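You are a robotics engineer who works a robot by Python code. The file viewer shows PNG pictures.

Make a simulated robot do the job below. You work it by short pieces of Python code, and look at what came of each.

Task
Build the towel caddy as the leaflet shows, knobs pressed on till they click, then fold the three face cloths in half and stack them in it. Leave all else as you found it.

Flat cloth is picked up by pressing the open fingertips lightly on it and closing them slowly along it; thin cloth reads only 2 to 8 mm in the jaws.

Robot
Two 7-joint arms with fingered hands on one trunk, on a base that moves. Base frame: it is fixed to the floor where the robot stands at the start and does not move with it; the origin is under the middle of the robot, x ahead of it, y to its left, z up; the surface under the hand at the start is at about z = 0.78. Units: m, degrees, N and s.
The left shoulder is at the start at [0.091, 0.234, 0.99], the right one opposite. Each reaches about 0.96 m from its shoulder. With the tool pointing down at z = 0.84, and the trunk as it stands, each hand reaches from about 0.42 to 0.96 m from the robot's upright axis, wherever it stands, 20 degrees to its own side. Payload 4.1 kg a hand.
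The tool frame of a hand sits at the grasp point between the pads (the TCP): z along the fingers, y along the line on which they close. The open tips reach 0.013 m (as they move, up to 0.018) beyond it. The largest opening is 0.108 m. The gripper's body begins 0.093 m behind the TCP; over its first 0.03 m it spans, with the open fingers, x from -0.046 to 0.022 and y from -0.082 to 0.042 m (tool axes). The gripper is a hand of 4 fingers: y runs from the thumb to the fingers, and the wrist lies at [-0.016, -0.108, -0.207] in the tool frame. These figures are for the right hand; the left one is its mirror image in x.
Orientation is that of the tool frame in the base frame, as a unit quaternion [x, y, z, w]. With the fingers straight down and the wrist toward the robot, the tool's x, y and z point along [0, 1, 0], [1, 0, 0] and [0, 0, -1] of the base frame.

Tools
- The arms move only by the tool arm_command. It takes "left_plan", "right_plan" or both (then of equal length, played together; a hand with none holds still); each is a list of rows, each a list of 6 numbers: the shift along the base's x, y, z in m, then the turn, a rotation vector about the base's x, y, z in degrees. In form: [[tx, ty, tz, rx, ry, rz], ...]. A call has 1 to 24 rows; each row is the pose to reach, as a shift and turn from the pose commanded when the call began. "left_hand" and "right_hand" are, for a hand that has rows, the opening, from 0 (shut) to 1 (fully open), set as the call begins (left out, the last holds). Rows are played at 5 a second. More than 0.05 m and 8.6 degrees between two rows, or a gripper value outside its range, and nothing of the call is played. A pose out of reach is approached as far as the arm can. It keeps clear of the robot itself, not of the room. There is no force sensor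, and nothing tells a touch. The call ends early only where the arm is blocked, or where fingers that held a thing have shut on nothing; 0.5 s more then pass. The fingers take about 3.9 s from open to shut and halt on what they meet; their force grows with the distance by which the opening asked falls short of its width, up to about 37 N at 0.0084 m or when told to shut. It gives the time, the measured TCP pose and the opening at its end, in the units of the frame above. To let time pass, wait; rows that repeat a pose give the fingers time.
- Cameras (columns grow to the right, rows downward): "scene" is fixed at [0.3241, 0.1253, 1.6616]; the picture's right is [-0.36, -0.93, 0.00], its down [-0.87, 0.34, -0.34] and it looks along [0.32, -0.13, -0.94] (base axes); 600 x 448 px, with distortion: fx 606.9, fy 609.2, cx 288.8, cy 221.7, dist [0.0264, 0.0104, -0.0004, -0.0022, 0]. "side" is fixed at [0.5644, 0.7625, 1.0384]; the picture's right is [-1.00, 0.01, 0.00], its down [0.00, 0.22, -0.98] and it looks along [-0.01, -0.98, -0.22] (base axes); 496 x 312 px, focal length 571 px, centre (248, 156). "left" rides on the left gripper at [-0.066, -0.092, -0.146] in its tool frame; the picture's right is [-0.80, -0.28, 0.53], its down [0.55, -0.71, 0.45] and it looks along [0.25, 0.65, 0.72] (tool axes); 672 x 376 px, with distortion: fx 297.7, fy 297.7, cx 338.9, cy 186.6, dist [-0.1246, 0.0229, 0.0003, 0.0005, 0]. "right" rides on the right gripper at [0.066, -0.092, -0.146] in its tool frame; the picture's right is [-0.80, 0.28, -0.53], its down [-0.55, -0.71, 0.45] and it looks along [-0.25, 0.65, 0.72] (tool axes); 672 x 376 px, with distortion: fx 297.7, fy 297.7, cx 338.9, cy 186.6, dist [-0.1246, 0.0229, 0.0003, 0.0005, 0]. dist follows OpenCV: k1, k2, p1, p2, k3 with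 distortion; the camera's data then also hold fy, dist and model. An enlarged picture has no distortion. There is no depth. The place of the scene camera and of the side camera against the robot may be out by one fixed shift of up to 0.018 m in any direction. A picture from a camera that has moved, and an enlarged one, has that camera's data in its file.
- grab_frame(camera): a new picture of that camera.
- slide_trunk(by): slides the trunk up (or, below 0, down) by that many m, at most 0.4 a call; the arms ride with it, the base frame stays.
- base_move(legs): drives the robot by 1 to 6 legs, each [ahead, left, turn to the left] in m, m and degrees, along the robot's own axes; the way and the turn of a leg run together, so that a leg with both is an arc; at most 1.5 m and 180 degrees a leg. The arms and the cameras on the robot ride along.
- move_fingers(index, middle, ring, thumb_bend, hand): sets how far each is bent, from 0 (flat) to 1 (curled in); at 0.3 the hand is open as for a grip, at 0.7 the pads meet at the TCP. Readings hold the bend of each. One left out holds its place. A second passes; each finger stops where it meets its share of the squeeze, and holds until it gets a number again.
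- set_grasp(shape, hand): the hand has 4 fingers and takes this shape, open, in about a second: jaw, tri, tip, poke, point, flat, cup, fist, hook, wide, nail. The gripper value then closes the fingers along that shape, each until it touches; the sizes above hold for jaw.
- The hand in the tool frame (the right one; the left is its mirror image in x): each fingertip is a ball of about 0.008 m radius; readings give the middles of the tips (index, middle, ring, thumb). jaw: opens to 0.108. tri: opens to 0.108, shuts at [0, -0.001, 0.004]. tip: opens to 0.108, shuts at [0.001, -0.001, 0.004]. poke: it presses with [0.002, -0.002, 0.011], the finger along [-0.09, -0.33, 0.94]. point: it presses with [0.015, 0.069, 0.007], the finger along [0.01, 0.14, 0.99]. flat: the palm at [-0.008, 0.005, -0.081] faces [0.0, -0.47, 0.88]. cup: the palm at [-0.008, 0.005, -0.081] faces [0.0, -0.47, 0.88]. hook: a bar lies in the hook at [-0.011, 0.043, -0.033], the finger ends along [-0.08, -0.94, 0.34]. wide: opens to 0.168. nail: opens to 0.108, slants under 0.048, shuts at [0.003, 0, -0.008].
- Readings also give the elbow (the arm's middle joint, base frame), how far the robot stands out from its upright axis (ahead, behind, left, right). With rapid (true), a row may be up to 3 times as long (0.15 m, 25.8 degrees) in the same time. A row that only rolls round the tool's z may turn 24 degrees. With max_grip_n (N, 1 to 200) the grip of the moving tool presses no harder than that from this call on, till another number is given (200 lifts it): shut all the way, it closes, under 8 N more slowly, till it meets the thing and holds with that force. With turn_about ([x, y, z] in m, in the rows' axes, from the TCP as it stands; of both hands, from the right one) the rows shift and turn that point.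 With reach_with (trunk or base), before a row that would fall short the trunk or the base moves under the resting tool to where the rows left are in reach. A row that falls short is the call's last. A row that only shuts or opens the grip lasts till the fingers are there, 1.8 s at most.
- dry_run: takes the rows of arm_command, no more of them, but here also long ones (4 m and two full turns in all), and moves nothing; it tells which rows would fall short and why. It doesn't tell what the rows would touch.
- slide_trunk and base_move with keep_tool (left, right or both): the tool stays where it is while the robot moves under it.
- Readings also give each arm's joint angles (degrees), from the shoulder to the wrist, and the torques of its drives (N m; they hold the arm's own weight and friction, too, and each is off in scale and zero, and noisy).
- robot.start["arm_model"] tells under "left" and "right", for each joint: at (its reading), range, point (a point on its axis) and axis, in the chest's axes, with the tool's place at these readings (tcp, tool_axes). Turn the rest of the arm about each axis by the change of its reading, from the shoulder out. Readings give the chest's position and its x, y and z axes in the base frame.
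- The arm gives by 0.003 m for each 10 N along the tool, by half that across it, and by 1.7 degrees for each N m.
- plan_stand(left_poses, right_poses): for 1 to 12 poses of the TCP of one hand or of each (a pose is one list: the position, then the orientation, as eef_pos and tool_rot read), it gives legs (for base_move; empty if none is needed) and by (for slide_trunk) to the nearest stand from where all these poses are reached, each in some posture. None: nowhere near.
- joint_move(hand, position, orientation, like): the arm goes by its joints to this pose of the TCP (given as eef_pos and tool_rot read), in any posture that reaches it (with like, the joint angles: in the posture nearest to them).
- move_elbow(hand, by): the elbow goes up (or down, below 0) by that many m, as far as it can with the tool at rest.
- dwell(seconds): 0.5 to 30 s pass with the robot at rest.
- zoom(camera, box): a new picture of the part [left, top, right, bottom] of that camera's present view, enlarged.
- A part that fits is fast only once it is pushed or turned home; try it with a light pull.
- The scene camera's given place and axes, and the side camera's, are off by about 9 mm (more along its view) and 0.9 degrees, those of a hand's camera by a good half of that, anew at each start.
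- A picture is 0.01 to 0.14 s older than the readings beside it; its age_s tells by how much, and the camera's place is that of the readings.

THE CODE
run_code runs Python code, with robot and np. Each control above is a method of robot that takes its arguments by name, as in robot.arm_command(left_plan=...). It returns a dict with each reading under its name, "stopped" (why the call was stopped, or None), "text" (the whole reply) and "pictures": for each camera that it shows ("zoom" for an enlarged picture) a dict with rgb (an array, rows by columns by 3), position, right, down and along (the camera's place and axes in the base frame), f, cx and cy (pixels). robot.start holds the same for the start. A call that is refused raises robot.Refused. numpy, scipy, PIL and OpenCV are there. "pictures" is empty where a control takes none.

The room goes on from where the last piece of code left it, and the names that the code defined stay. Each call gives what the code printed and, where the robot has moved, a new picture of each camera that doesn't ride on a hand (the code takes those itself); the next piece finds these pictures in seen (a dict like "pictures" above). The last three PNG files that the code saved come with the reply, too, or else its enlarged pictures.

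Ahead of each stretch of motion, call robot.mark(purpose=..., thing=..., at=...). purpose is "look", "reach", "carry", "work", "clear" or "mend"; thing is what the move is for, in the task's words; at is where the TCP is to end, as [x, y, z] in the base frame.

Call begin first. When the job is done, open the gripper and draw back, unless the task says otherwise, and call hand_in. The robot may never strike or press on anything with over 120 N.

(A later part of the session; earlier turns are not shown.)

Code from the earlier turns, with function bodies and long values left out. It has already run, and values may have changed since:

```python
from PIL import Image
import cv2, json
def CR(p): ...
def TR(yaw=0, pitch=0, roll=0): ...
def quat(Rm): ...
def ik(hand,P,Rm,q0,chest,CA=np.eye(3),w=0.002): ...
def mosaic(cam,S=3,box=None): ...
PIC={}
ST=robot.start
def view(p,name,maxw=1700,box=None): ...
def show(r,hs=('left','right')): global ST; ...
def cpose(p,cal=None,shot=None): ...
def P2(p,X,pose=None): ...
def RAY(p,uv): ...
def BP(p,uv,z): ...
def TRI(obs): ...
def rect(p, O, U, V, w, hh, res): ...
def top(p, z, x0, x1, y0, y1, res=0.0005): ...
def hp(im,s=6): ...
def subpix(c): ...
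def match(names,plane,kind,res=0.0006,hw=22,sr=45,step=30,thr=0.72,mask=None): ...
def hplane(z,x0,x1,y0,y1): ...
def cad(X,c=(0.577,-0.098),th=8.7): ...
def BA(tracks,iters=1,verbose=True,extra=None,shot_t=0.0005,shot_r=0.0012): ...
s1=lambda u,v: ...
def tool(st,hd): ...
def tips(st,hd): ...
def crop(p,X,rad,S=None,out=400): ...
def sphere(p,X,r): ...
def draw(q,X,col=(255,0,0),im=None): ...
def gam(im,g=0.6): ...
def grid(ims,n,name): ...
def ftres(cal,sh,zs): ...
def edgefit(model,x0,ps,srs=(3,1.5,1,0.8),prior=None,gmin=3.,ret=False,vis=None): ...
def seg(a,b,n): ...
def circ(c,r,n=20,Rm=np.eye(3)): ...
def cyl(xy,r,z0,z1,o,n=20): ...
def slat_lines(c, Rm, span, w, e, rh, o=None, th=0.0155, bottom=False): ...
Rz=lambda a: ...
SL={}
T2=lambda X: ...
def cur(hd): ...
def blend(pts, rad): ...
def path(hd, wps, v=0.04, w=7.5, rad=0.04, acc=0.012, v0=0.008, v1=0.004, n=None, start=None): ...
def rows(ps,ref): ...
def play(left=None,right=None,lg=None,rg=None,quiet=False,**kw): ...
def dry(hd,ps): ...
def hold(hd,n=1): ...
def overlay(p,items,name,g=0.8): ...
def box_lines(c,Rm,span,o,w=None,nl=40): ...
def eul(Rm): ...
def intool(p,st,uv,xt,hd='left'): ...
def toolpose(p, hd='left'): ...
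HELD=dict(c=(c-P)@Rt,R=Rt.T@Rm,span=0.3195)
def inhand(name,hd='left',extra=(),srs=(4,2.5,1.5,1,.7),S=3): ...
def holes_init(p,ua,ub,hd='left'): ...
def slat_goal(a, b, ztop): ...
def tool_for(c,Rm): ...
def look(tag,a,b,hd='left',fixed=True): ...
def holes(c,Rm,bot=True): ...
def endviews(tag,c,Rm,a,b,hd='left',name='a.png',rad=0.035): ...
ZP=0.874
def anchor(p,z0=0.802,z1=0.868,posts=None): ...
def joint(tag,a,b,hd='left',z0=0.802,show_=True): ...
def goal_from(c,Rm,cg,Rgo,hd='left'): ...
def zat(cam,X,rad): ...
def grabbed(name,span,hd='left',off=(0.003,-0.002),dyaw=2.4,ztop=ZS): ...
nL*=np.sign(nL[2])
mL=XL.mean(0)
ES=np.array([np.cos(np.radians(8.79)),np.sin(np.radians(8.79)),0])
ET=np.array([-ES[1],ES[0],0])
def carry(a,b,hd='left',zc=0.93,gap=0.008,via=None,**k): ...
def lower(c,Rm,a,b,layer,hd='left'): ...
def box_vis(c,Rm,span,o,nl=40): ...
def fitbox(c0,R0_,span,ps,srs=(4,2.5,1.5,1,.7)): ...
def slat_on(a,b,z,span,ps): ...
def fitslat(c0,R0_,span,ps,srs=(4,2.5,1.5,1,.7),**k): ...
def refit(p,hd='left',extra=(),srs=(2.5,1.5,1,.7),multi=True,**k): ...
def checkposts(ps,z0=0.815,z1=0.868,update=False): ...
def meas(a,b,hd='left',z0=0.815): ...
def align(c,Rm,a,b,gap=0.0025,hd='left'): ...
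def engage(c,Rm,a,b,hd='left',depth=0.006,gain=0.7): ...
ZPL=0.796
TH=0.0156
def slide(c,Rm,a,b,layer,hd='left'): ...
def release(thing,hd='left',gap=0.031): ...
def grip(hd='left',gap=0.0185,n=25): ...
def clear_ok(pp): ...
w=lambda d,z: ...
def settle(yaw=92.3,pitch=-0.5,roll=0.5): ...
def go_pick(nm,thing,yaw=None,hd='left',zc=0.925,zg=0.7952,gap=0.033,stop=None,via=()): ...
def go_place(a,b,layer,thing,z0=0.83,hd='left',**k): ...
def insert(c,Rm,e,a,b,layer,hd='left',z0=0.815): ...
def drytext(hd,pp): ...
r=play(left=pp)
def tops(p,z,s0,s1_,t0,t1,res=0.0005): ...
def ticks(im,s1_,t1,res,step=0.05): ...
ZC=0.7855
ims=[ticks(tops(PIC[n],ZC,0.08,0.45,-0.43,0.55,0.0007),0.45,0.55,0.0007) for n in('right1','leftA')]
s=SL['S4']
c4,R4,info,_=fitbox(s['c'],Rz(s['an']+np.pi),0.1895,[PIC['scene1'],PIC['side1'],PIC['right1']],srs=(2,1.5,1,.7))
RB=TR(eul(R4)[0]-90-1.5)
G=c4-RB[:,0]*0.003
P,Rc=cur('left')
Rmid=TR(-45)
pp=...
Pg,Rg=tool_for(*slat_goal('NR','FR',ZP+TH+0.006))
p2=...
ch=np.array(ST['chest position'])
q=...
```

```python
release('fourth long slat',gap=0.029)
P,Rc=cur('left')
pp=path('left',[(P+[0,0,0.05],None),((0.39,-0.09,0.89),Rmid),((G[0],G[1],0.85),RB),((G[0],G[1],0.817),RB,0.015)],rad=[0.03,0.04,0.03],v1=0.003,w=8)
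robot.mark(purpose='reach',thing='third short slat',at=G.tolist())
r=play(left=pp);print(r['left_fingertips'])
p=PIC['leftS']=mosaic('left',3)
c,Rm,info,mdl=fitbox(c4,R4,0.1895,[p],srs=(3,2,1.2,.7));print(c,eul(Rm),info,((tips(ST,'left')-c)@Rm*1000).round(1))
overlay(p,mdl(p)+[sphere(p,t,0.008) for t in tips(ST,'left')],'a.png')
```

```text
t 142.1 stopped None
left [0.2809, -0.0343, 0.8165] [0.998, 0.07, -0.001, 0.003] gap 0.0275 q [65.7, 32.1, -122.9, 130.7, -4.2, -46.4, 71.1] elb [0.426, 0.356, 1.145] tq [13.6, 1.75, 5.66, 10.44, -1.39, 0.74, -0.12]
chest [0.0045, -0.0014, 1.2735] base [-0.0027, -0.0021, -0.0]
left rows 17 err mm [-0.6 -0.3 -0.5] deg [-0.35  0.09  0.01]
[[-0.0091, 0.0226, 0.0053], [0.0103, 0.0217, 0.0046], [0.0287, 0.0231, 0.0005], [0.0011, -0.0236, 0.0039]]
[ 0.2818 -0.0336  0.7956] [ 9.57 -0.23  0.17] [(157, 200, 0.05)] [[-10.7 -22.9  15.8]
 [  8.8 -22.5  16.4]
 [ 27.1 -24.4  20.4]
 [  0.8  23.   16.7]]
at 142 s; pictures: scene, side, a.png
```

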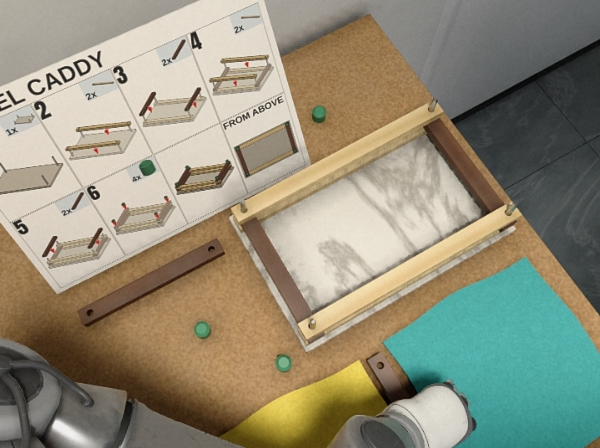

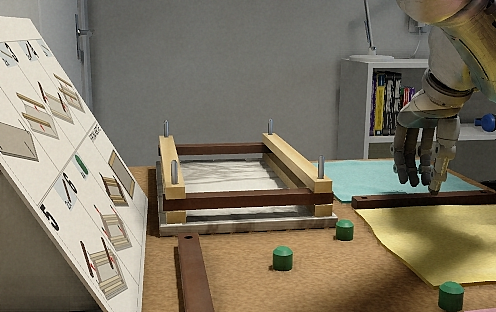

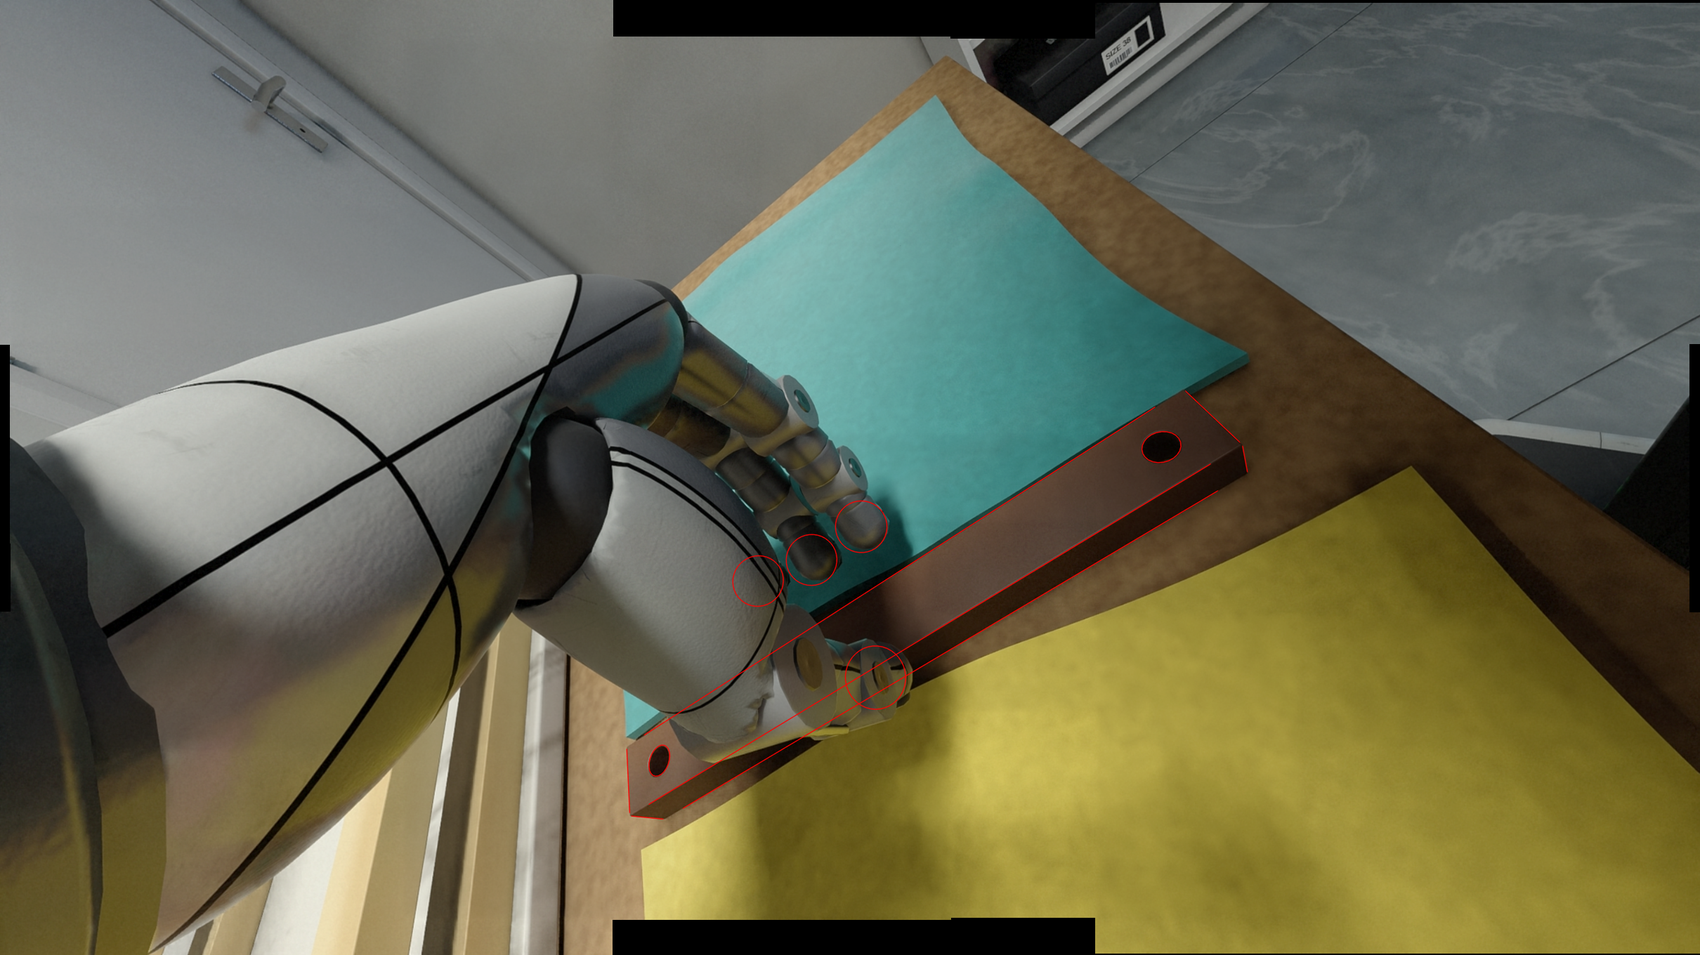

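```python
P,Rc=cur('left');G=P-RB[:,0]*0.001;G[2]=0.7968
r=play(left=path('left',[(G,RB,0.008)],v0=0.004,v1=0.002));print(r['left_fingertips'])
grip();c,Rm=grabbed('leftG',0.1895,dyaw=3.0,off=(0.002,0.0),ztop=0.7958)
```

```text
t 143.2 stopped None
left [0.2798, -0.0345, 0.7977] [0.998, 0.07, 0.001, -0.002] gap 0.0276 q [63.7, 31.3, -123.1, 128.0, -4.9, -45.8, 70.5] elb [0.421, 0.354, 1.131] tq [13.36, 1.62, 5.36, 10.02, -1.28, 1.02, -0.14]
chest [0.0045, -0.0016, 1.2735] base [-0.0027, -0.0021, -0.0]
left rows 3 err mm [-0.1 -0.1  0.9] deg [ 0.24 -0.1   0.01]
[[-0.0091, 0.0226, 0.0053], [0.0103, 0.0217, 0.0046], [0.0287, 0.0231, 0.0005], [0.0011, -0.0236, 0.0039]]
gap 0.0214 [[-0.008, 0.0182, 0.0038], [0.0102, 0.0171, 0.0046], [0.0282, 0.017, 0.0], [0.0001, -0.0176, 0.0032]] None
slat [ 0.2819 -0.0335  0.7958] [10.52 -0.11  0.44] [(166, 200, 0.05)] in hand [ 2.4 -0.3  1.3] [92.51 -0.18  0.27]
tips in slat frame [[-10.4, -18.0, -2.4], [7.9, -17.7, -3.2], [25.9, -18.4, 1.4], [-0.7, 17.4, -1.9]]
at 144 s; pictures: scene, side, a.png
```

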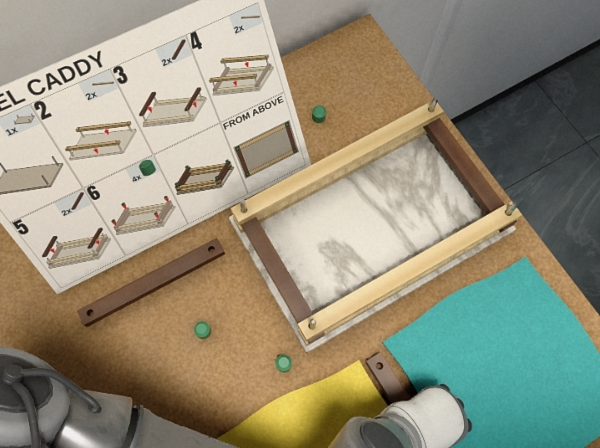

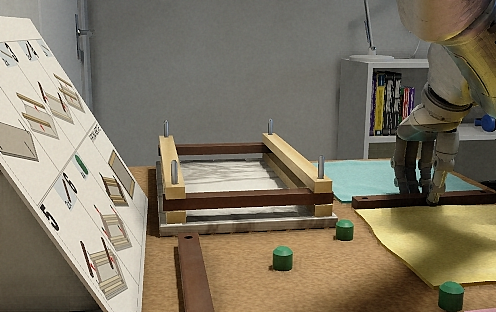

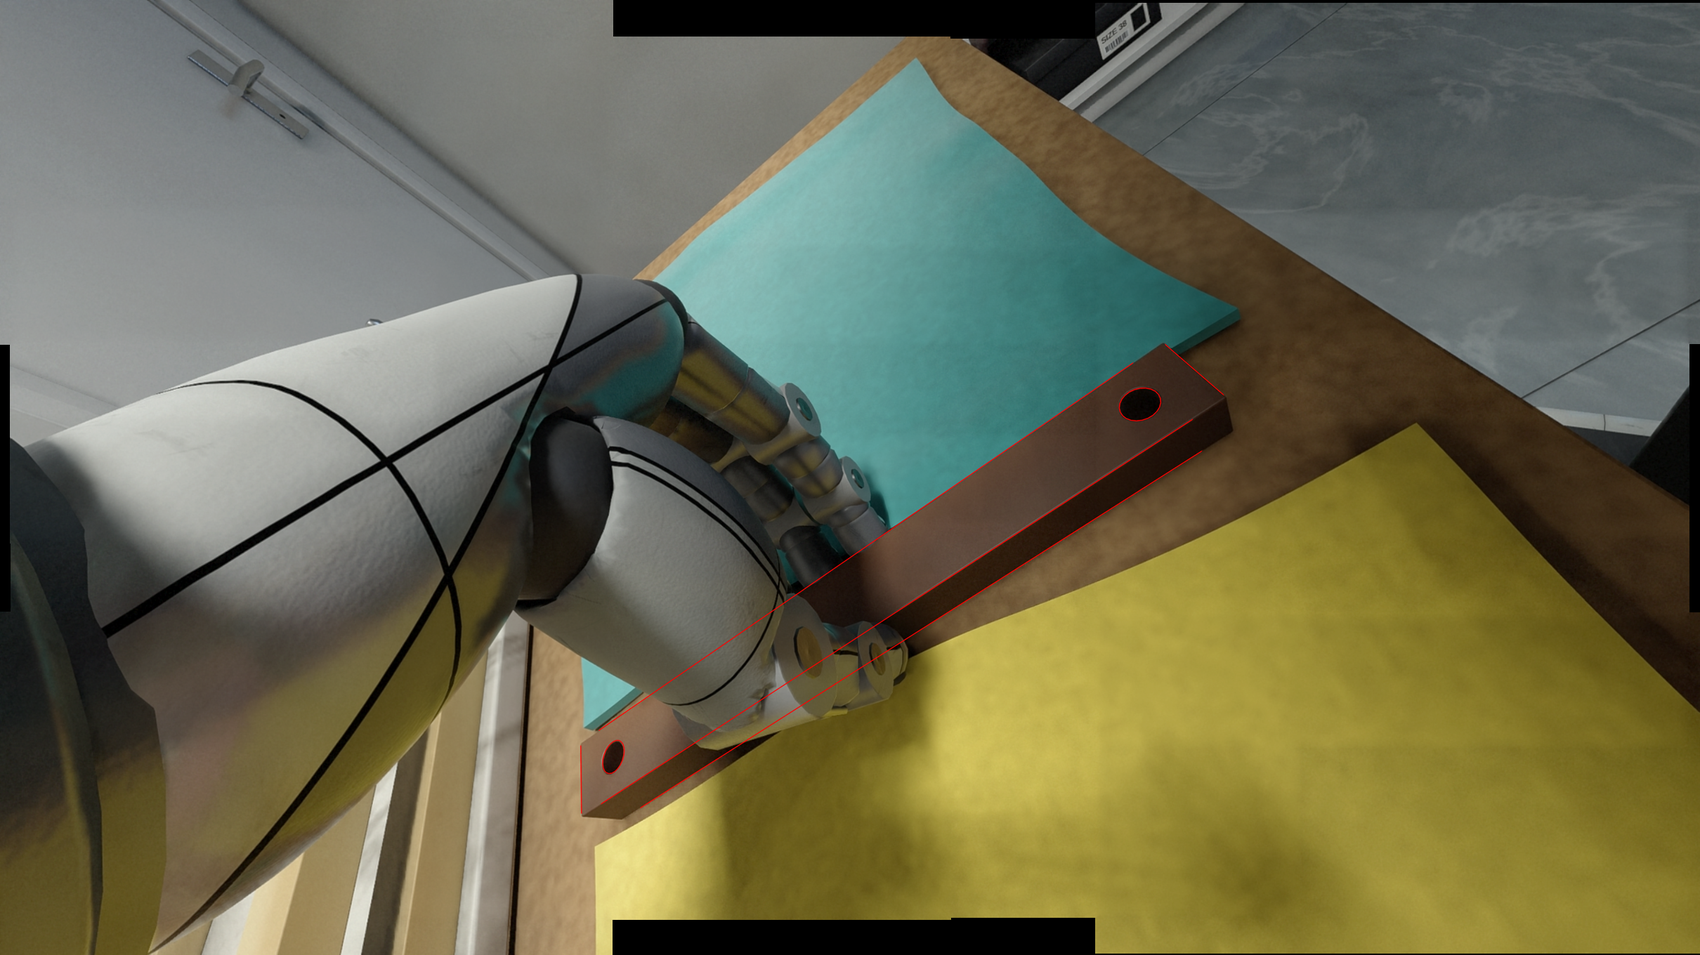

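```python
settle(92.1,-0.5,0.5);HELD['c'][0]+=0.0013
Pg,Rg=tool_for(*slat_goal('NR','FR',ZP+TH+0.006));P,Rc=cur('left')
pp=path('left',[(P+[0,0,0.055],None),((0.35,-0.09,0.895),Rg),((0.45,-0.17,0.925),Rg),((Pg[0],Pg[1],0.925),Rg),(Pg,Rg,0.015)],rad=[0.025,0.05,0.05,0.03],acc=0.009,v0=0.004,v1=0.002)
print([(round(p_@ES,3),round(p_[2],3)) for p_,_ in pp])
t=drytext('left',pp);print(t)
if t.startswith('every'):
    robot.mark(purpose='carry',thing='third short slat',at=[Pg[0],Pg[1],ZPL+TH*4])
    r=play(left=pp)
    if not r['stopped']:
        c,Rm,e=meas('NR','FR','left',0.845);res=insert(c,Rm,e,'NR','FR',4,'left',0.845);print(res[3])
```

```text
[(np.float64(0.272), np.float64(0.805)), (np.float64(0.272), np.float64(0.821)), (np.float64(0.274), np.float64(0.844)), (np.float64(0.29), np.float64(0.865)), (np.float64(0.313), np.float64(0.881)), (np.float64(0.337), np.float64(0.895)), (np.float64(0.361), np.float64(0.905)), (np.float64(0.386), np.float64(0.914)), (np.float64(0.413), np.float64(0.921)), (np.float64(0.441), np.float64(0.924)), (np.float64(0.47), np.float64(0.925)), (np.float64(0.498), np.float64(0.925)), (np.float64(0.52), np.float64(0.925)), (np.float64(0.535), np.float64(0.923)), (np.float64(0.544), np.float64(0.915)), (np.float64(0.547), np.float64(0.903)), (np.float64(0.547), np.float64(0.897))]
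every row is in reach
left fingertips at the last pose, as now bent (base frame): [[0.586, -0.268, 0.893], [0.604, -0.265, 0.893], [0.621, -0.263, 0.897], [0.59, -0.231, 0.894]]
t 148.0 stopped None
left [0.5922, -0.2494, 0.8973] [0.998, 0.057, -0.008, 0.006] gap 0.0204 q [105.4, -0.8, -137.4, 71.4, 53.1, 14.9, 68.2] elb [0.442, 0.078, 1.328] tq [20.35, 6.98, 4.75, -6.36, 0.15, 0.82, -0.17]
chest [0.0054, -0.0029, 1.2728] base [-0.0027, -0.0021, -0.0]
left rows 17 err mm [ 0.2 -0.6  0.3] deg [-0.17  0.46 -0.11]
slat [ 0.5937 -0.2483  0.8951] [8.17 2.8  0.19] [(166, 200, 0.07)] in hand [ 2.3 -1.   2.2] [91.69  1.78  0.83]
anchor [-1.98  0.29  0.  ] [(61, 200, 0.04)]
[ 0.5957 -0.2485  0.8952] [ 8.1   2.82 -0.14] [(169, 200, 0.13), (119, 216, 0.2), (118, 200, 0.2)]
NR hole-post mm [-0.6  0.6 10.3]
FR hole-post mm [-0.6 -1.6  1. ]
t 150.5 stopped None
left [0.5916, -0.2496, 0.8861] [0.998, 0.06, 0.011, 0.003] gap 0.019 q [103.4, -0.2, -134.8, 72.1, 52.1, 10.1, 65.8] elb [0.445, 0.084, 1.317] tq [20.27, 6.47, 4.75, -6.55, 0.23, 0.97, -0.01]
chest [0.0054, -0.0029, 1.2728] base [-0.0027, -0.0021, -0.0]
left rows 10 err mm [-0.4 -0.5 -0.4] deg [ 0.09 -0.21 -0.1 ]
slat [ 0.593  -0.2493  0.8839] [9.15 0.12 2.03] [(166, 200, 0.06)] in hand [ 2.3 -0.4  2.1] [92.25  1.11  2.5 ]
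anchor [0.72 0.52 0.  ] [(29, 200, 0.3)]
[ 0.5923 -0.2491  0.885 ] [ 9.34 -0.12  1.79] [(133, 200, 0.12), (69, 216, 0.16), (103, 216, 0.26)]
NR hole-post mm [-3.1 -1.4 -4.8]
FR hole-post mm [-3.6  0.5 -4.4]
NOT ENGAGED
False
at 150 s; pictures: scene, side, a.png
```

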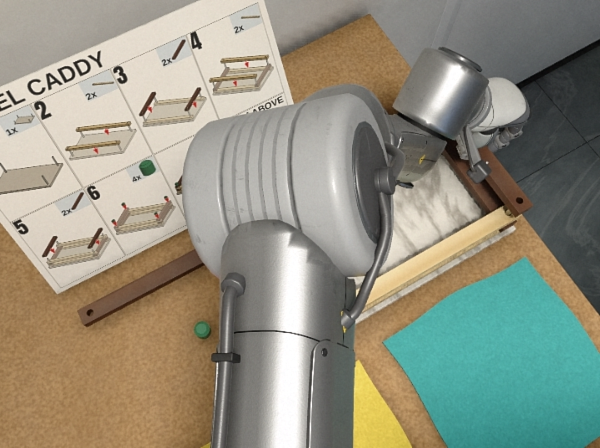

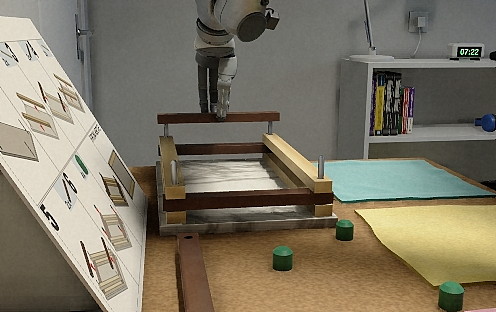

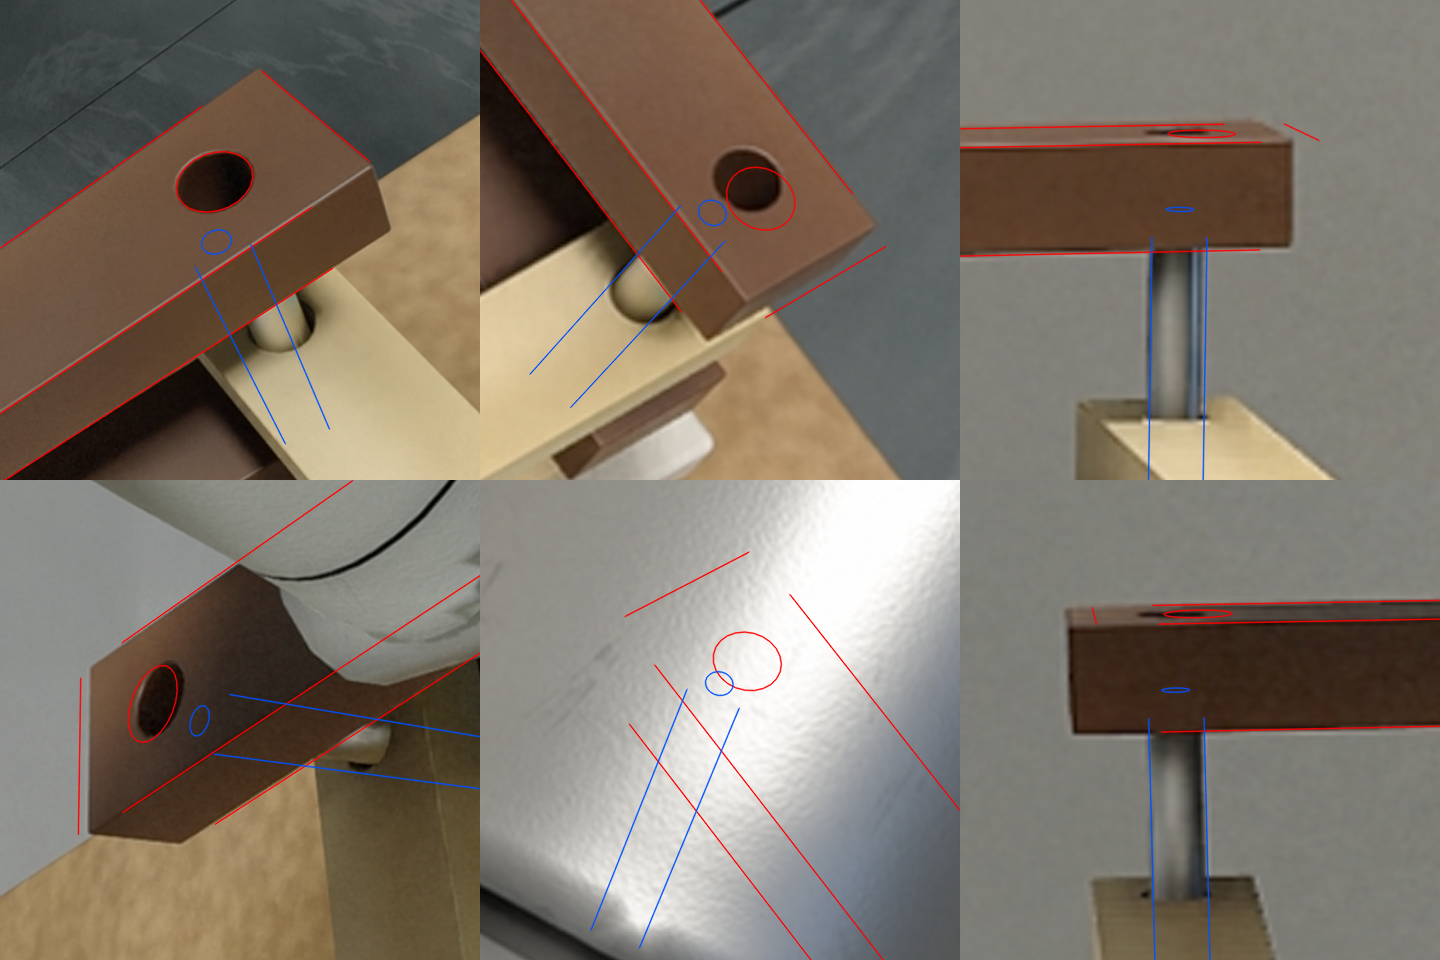

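```python
ANCH=[None]
_anchor=anchor
def anchor(p,z0=0.802,z1=0.868,posts=None):
    if ANCH[0] is None: return _anchor(p,z0,z1,posts)
    p['shot']=np.r_[0,0,0,-CR(p)@ANCH[0]]
ANCH[0]=np.array([-0.002,0.0003,0])
c,Rm,e=meas('NR','FR')
if np.linalg.norm(e[:,:2],axis=1).max()<0.0018 and e[:,2].max()<-0.003:
    slide(c,Rm,'NR','FR',4);c,Rm,e=meas('NR','FR')
```

```text
slat [ 0.593  -0.2493  0.8839] [9.14 0.13 2.12] [(168, 200, 0.05)] in hand [ 2.3 -0.4  2. ] [92.24  1.12  2.6 ]
[ 0.5955 -0.2488  0.885 ] [ 9.18 -0.07  1.88] [(116, 200, 0.15), (107, 216, 0.11), (118, 216, 0.29)]
NR hole-post mm [-0.  -0.9 -4.7]
FR hole-post mm [-0.3  0.5 -4.5]
t 152.0 stopped None
left [0.5923, -0.2483, 0.8607] [0.998, 0.06, 0.014, 0.013] gap 0.0203 q [98.3, 0.2, -132.6, 69.9, 50.5, 8.1, 62.6] elb [0.45, 0.095, 1.287] tq [19.01, 4.62, 4.81, -4.96, 0.06, 0.83, -0.02]
chest [0.0049, -0.0024, 1.2729] base [-0.0027, -0.0021, -0.0]
left rows 5 err mm [0.6 0.6 1.2] deg [-0.19 -0.3   0.21]
[[-0.0088, 0.0181, 0.004], [0.0089, 0.017, 0.0039], [0.0282, 0.017, 0.0018], [0.0013, -0.0194, 0.0036]]
slat [ 0.5939 -0.2475  0.8589] [ 9.01 -0.15  0.53] [(157, 200, 0.06)] in hand [ 2.3 -0.7  1.8] [92.1   1.14  2.27]
[ 0.5959 -0.2476  0.8593] [ 8.95 -0.18  0.26] [(149, 200, 0.13), (111, 216, 0.2), (126, 216, 0.24)]
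NR hole-post mm [  0.5   0.2 -30.6]
FR hole-post mm [  0.3   0.9 -30. ]
at 152 s; pictures: scene, side, a.png
```

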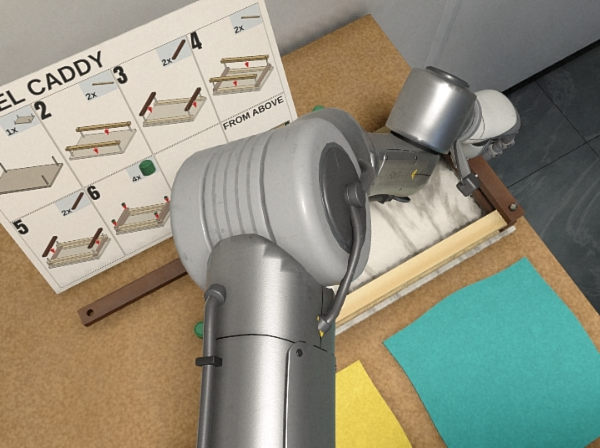

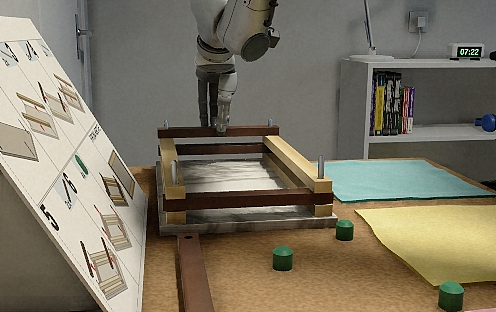

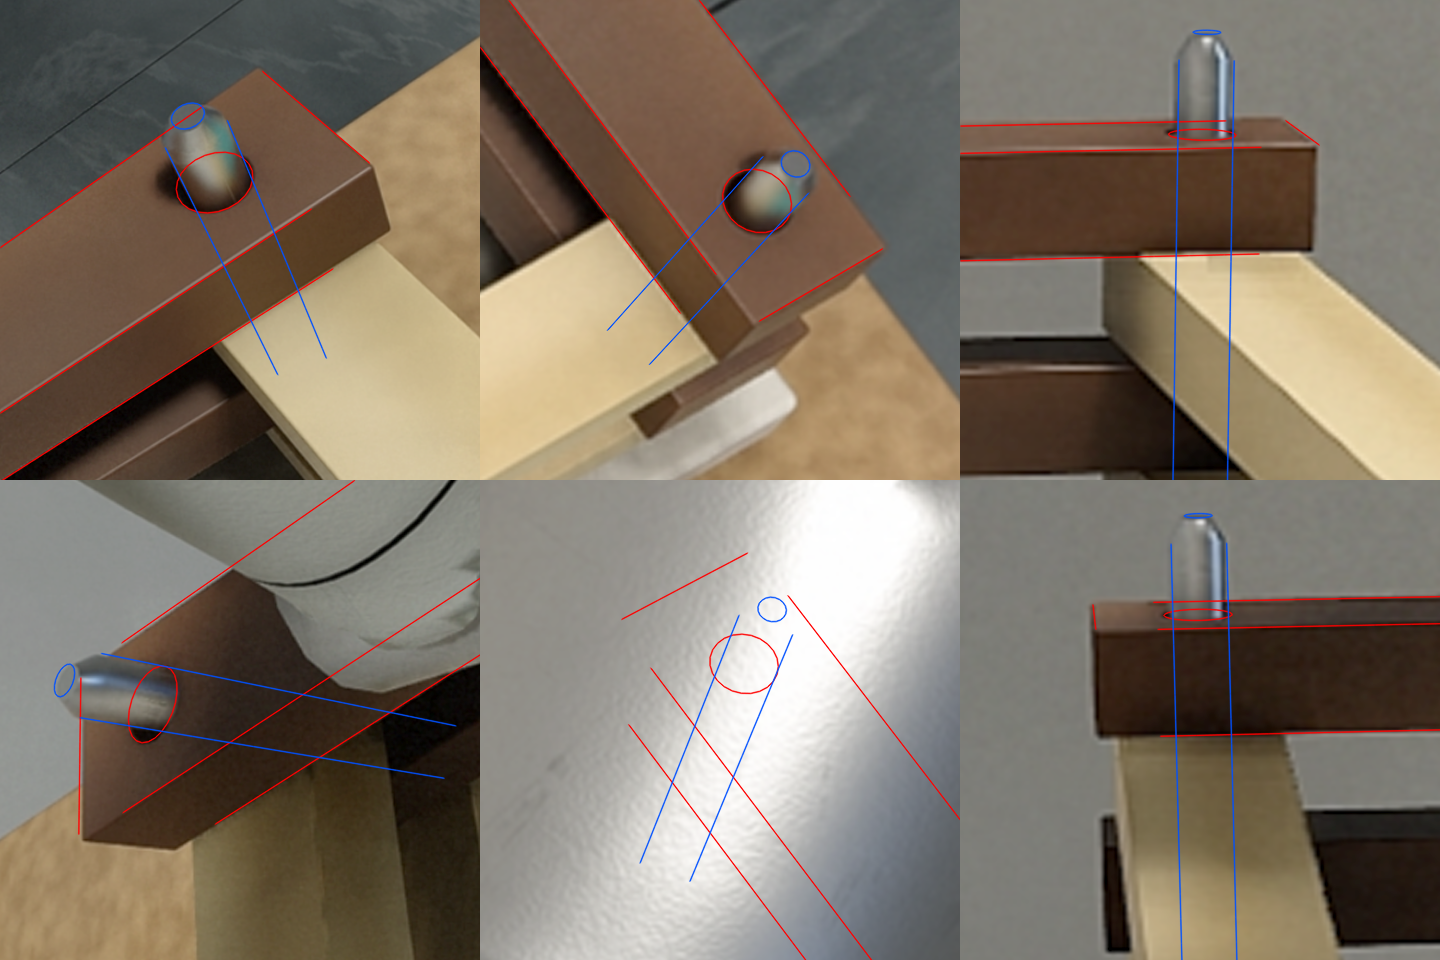

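```python
s=SL['S1'];RB=TR(np.degrees(s['an'])-90-1.0);G=s['c']-RB[:,0]*0.003-RB[:,1]*0.001;G[2]=0.7952
for X,rr in(([0.01,0.023,0.005],.010),([0.01,0.036,-0.006],.008),([0.01,0.05,-0.03],.009),([0.01,0.045,-0.08],.012)): print(X,round((G+RB@X-mL)@nL-rr,4))
P,Rc=cur('left')
pp=path('left',[((P[0],P[1],0.925),None),((G[0]-0.012,G[1],0.915),RB),((G[0],G[1],G[2]+0.025),RB),(G,RB,0.012)],rad=[0.04,0.06,0.01],v1=0.002,v=0.045,w=8)
print(drytext('left',pp));print([(round(p_@ET,3),round(p_[2],3)) for p_,_ in pp])
```

```text
[0.01, 0.023, 0.005] 0.0167
[0.01, 0.036, -0.006] 0.0129
[0.01, 0.05, -0.03] 0.0117
[0.01, 0.045, -0.08] 0.0379
every row is in reach
left fingertips at the last pose, as now bent (base frame): [[0.623, 0.228, 0.79], [0.62, 0.246, 0.79], [0.617, 0.265, 0.793], [0.585, 0.233, 0.791]]
[(np.float64(-0.336), np.float64(0.874)), (np.float64(-0.335), np.float64(0.898)), (np.float64(-0.314), np.float64(0.922)), (np.float64(-0.294), np.float64(0.924)), (np.float64(-0.254), np.float64(0.923)), (np.float64(-0.214), np.float64(0.922)), (np.float64(-0.173), np.float64(0.922)), (np.float64(-0.133), np.float64(0.921)), (np.float64(-0.093), np.float64(0.92)), (np.float64(-0.052), np.float64(0.919)), (np.float64(-0.012), np.float64(0.918)), (np.float64(0.028), np.float64(0.917)), (np.float64(0.069), np.float64(0.917)), (np.float64(0.101), np.float64(0.914)), (np.float64(0.122), np.float64(0.907)), (np.float64(0.14), np.float64(0.873)), (np.float64(0.14), np.float64(0.844)), (np.float64(0.14), np.float64(0.825)), (np.float64(0.14), np.float64(0.814)), (np.float64(0.14), np.float64(0.802)), (np.float64(0.14), np.float64(0.795))]
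at 152 s; pictures: scene, side
```

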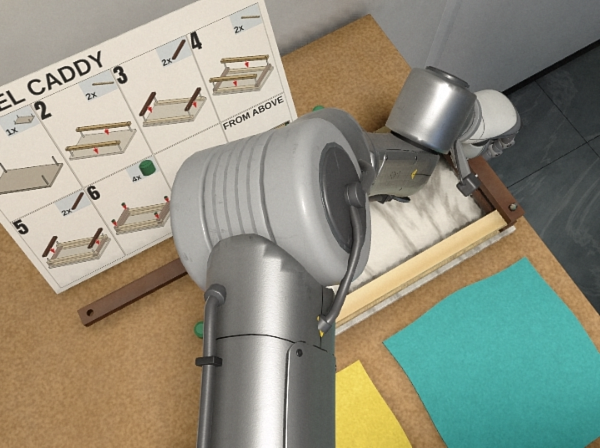

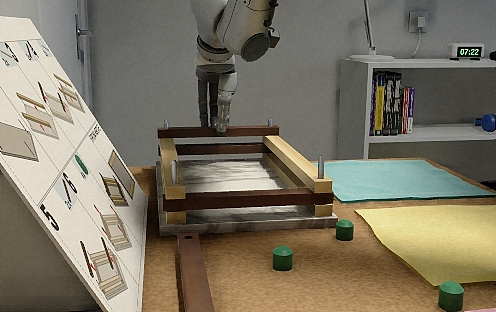

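```python
release('third short slat',gap=0.030)
P,Rc=cur('left')
pp=path('left',[((P[0],P[1],0.925),None),((G[0]-0.012,G[1],0.915),RB),((G[0],G[1],G[2]+0.025),RB),(G,RB,0.012)],rad=[0.04,0.06,0.01],v1=0.002,v=0.045,w=8)
robot.mark(purpose='reach',thing='fourth short slat',at=G.tolist())
r=play(left=pp);print(r['left_fingertips'])
if not r['stopped']:
    grip();c,Rm=grabbed('leftG',0.1895,dyaw=3.0,off=(0.003,0.0),ztop=0.7958)
```

```text
t 157.7 stopped None
left [0.6042, 0.236, 0.7952] [0.665, 0.747, -0.001, 0.0] gap 0.0296 q [62.3, 55.8, -108.2, 107.5, 12.5, -55.2, 115.0] elb [0.366, 0.488, 1.2] tq [16.66, 5.23, 6.95, 4.13, -1.28, 0.19, -0.06]
chest [0.0049, -0.0003, 1.274] base [-0.0027, -0.0021, -0.0]
left rows 21 err mm [-0.3  1.3 -0. ] deg [-0.09  0.08 -0.47]
[[-0.0094, 0.0217, 0.004], [0.01, 0.0228, 0.0058], [0.0278, 0.023, 0.002], [0.0013, -0.0235, 0.0034]]
gap 0.0223 [[-0.0081, 0.0181, 0.0033], [0.0098, 0.0174, 0.0029], [0.0282, 0.0158, 0.0006], [-0.0001, -0.0171, 0.0021]] None
slat [0.6045 0.2372 0.7963] [101.07  -0.68   0.77] [(162, 200, 0.05)] in hand [ 1.   0.4 -1. ] [94.4  -0.74  0.69]
tips in slat frame [[-10.6, -17.0, -3.9], [7.3, -17.7, -3.7], [25.8, -17.5, -1.7], [0.1, 17.5, -3.3]]
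at 159 s; pictures: scene, side, a.png
```

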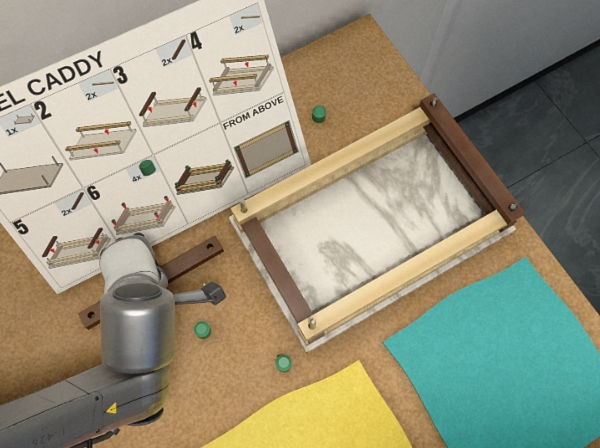

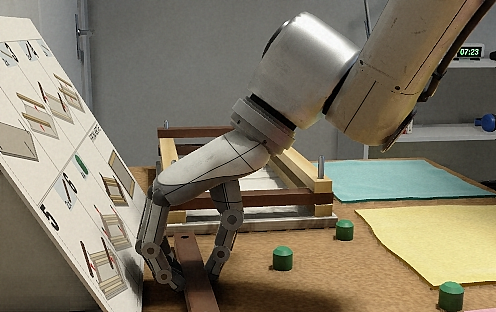

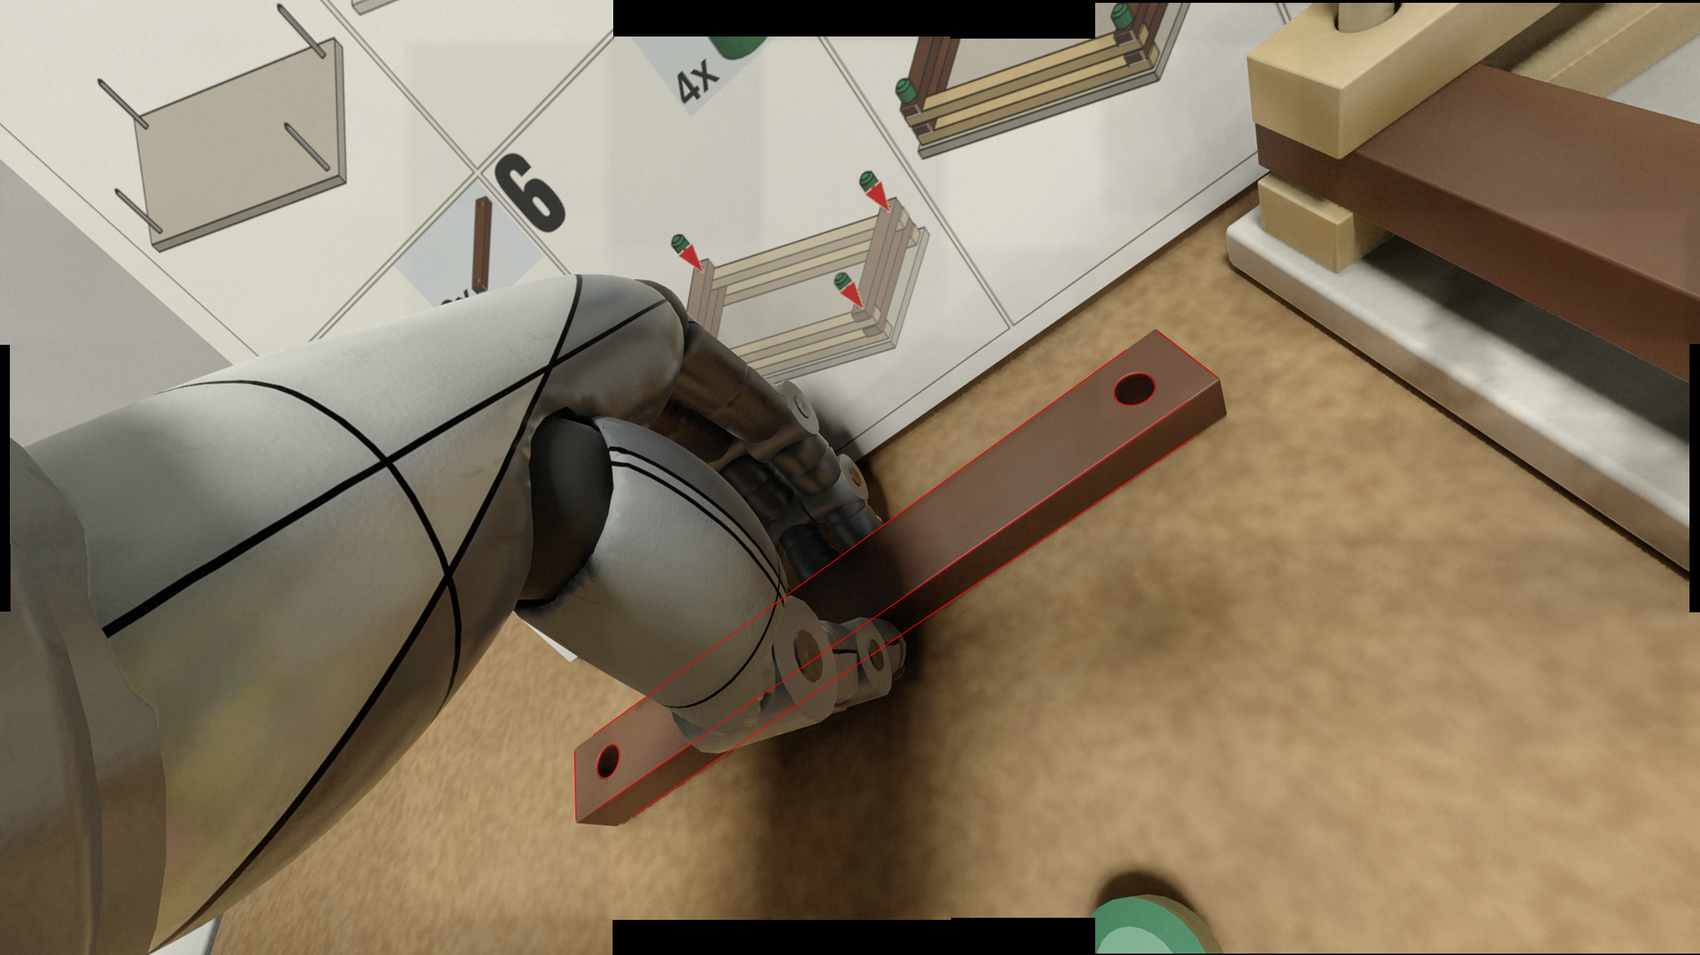

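```python
ANCH[0]=np.array([-0.002,0.0006,0])
settle(92.4,-0.8,0.4);HELD['c'][0]+=0.002;HELD['c'][1]=0
res=go_place('NL','FL',4,'fourth short slat',z0=0.845);print(res[3])
```

```text
least leaflet distance 0.009
Traceback (most recent call last):
  File "code66", line 4, in <module>
    res=go_place('NL','FL',4,'fourth short slat',z0=0.845);print(res[3])
                                                                 ~~~^^^
TypeError: 'NoneType' object is not subscriptable
at 159 s; pictures: none, as the robot has not moved
```

```python
pp,Pg,Rg=carry('NL','FL',gap=0.006)
m=clear_ok(pp[2:]);t=drytext('left',pp);print(t)
if m>0.015 and t.startswith('every'):
    robot.mark(purpose='carry',thing='fourth short slat',at=[Pg[0],Pg[1],ZPL+TH*4])
    r=play(left=pp)
    if not r['stopped']:
        c,Rm,e=meas('NL','FL','left',0.845);res=insert(c,Rm,e,'NL','FL',4,'left',0.845);print(res[3])
```

```text
least leaflet distance 0.03
every row is in reach
left fingertips at the last pose, as now bent (base frame): [[0.538, 0.047, 0.892], [0.555, 0.05, 0.892], [0.573, 0.054, 0.894], [0.541, 0.083, 0.892]]
t 163.7 stopped None
left [0.5439, 0.066, 0.8945] [0.998, 0.058, -0.006, 0.003] gap 0.0199 q [93.4, 46.8, -130.5, 109.5, 27.8, 3.0, 51.8] elb [0.437, 0.394, 1.343] tq [19.12, 3.58, 6.84, 1.23, -0.34, 1.02, -0.07]
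chest [0.0053, -0.0009, 1.2712] base [-0.0027, -0.0021, -0.0]
left rows 22 err mm [ 0.1 -1.3 -0.1] deg [ 0.14 -0.06  0.19]
slat [0.544  0.0665 0.8945] [ 9.7  -1.29  0.22] [(165, 200, 0.07)] in hand [ 0.8 -0.6 -0.1] [93.13 -2.12  0.57]
[0.5462 0.0664 0.895 ] [ 9.5  -1.08 -0.06] [(173, 200, 0.16), (117, 216, 0.24), (182, 216, 0.12)]
NL hole-post mm [-0.2 -2.3  3.6]
FL hole-post mm [-0.4 -0.2  7.1]
t 164.8 stopped None
left [0.5445, 0.0679, 0.8923] [0.998, 0.053, -0.015, 0.006] gap 0.0188 q [93.8, 46.3, -131.7, 108.3, 28.3, 5.4, 51.7] elb [0.438, 0.39, 1.344] tq [19.24, 3.65, 6.35, 1.22, -0.31, 1.27, -0.15]
chest [0.0051, -0.0009, 1.2712] base [-0.0027, -0.0021, -0.0]
left rows 2 err mm [0.  0.6 0.6] deg [-0.3  -0.06  0.07]
slat [0.5444 0.0686 0.892 ] [ 8.65 -1.24 -1.94] [(169, 200, 0.07)] in hand [ 0.7 -0.8  0.2] [92.54 -3.14 -1.38]
[0.5468 0.0682 0.8925] [ 8.43 -0.95 -1.99] [(161, 200, 0.17), (126, 216, 0.21), (180, 216, 0.14)]
NL hole-post mm [0.2 0.7 1.3]
FL hole-post mm [ 0.5 -0.7  4.5]
t 167.1 stopped None
left [0.5445, 0.0667, 0.8843] [0.998, 0.058, -0.022, -0.007] gap 0.0182 q [94.3, 44.5, -132.9, 107.4, 29.2, 5.4, 52.7] elb [0.443, 0.379, 1.344] tq [19.3, 3.84, 6.52, 0.95, -0.28, 1.08, -0.09]
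chest [0.0053, -0.001, 1.2712] base [-0.0027, -0.0021, -0.0]
left rows 9 err mm [ 0.1 -0.7 -0.1] deg [0.18 0.02 0.23]
slat [0.5446 0.0672 0.884 ] [8.77 0.94 1.57] [(164, 200, 0.07)] in hand [ 0.9 -0.5  0.4] [92.19 -1.64  0.64]
[0.5469 0.0669 0.8844] [8.55 1.21 1.45] [(168, 200, 0.13), (131, 216, 0.15), (175, 216, 0.15)]
NL hole-post mm [-0.3  0.1 -3.2]
FL hole-post mm [-0.1 -0.9 -7.1]
t 168.6 stopped None
left [0.5438, 0.0679, 0.8592] [0.998, 0.057, -0.018, 0.0] gap 0.0197 q [89.5, 44.4, -130.6, 105.2, 28.1, 4.5, 50.7] elb [0.443, 0.387, 1.315] tq [17.6, 4.01, 5.31, 1.04, -0.29, 0.81, -0.14]
chest [0.0049, -0.0013, 1.2713] base [-0.0027, -0.0021, -0.0]
left rows 5 err mm [-0.5  0.5  1. ] deg [-0.15  0.2  -0.26]
[[-0.0093, 0.0182, 0.0048], [0.0102, 0.0182, 0.0053], [0.0279, 0.017, -0.0005], [0.0008, -0.0185, 0.0029]]
slat [0.544  0.0686 0.8593] [ 8.95 -0.17  0.36] [(158, 200, 0.08)] in hand [ 1.  -0.6 -0.3] [92.48 -2.45  0.18]
[0.5463 0.0684 0.86  ] [ 8.78 -0.08  0.35] [(136, 200, 0.16), (130, 216, 0.26), (159, 216, 0.19)]
NL hole-post mm [ -0.6   1.  -29.8]
FL hole-post mm [ -0.4   0.7 -29.5]
True
at 169 s; pictures: scene, side, a.png
```

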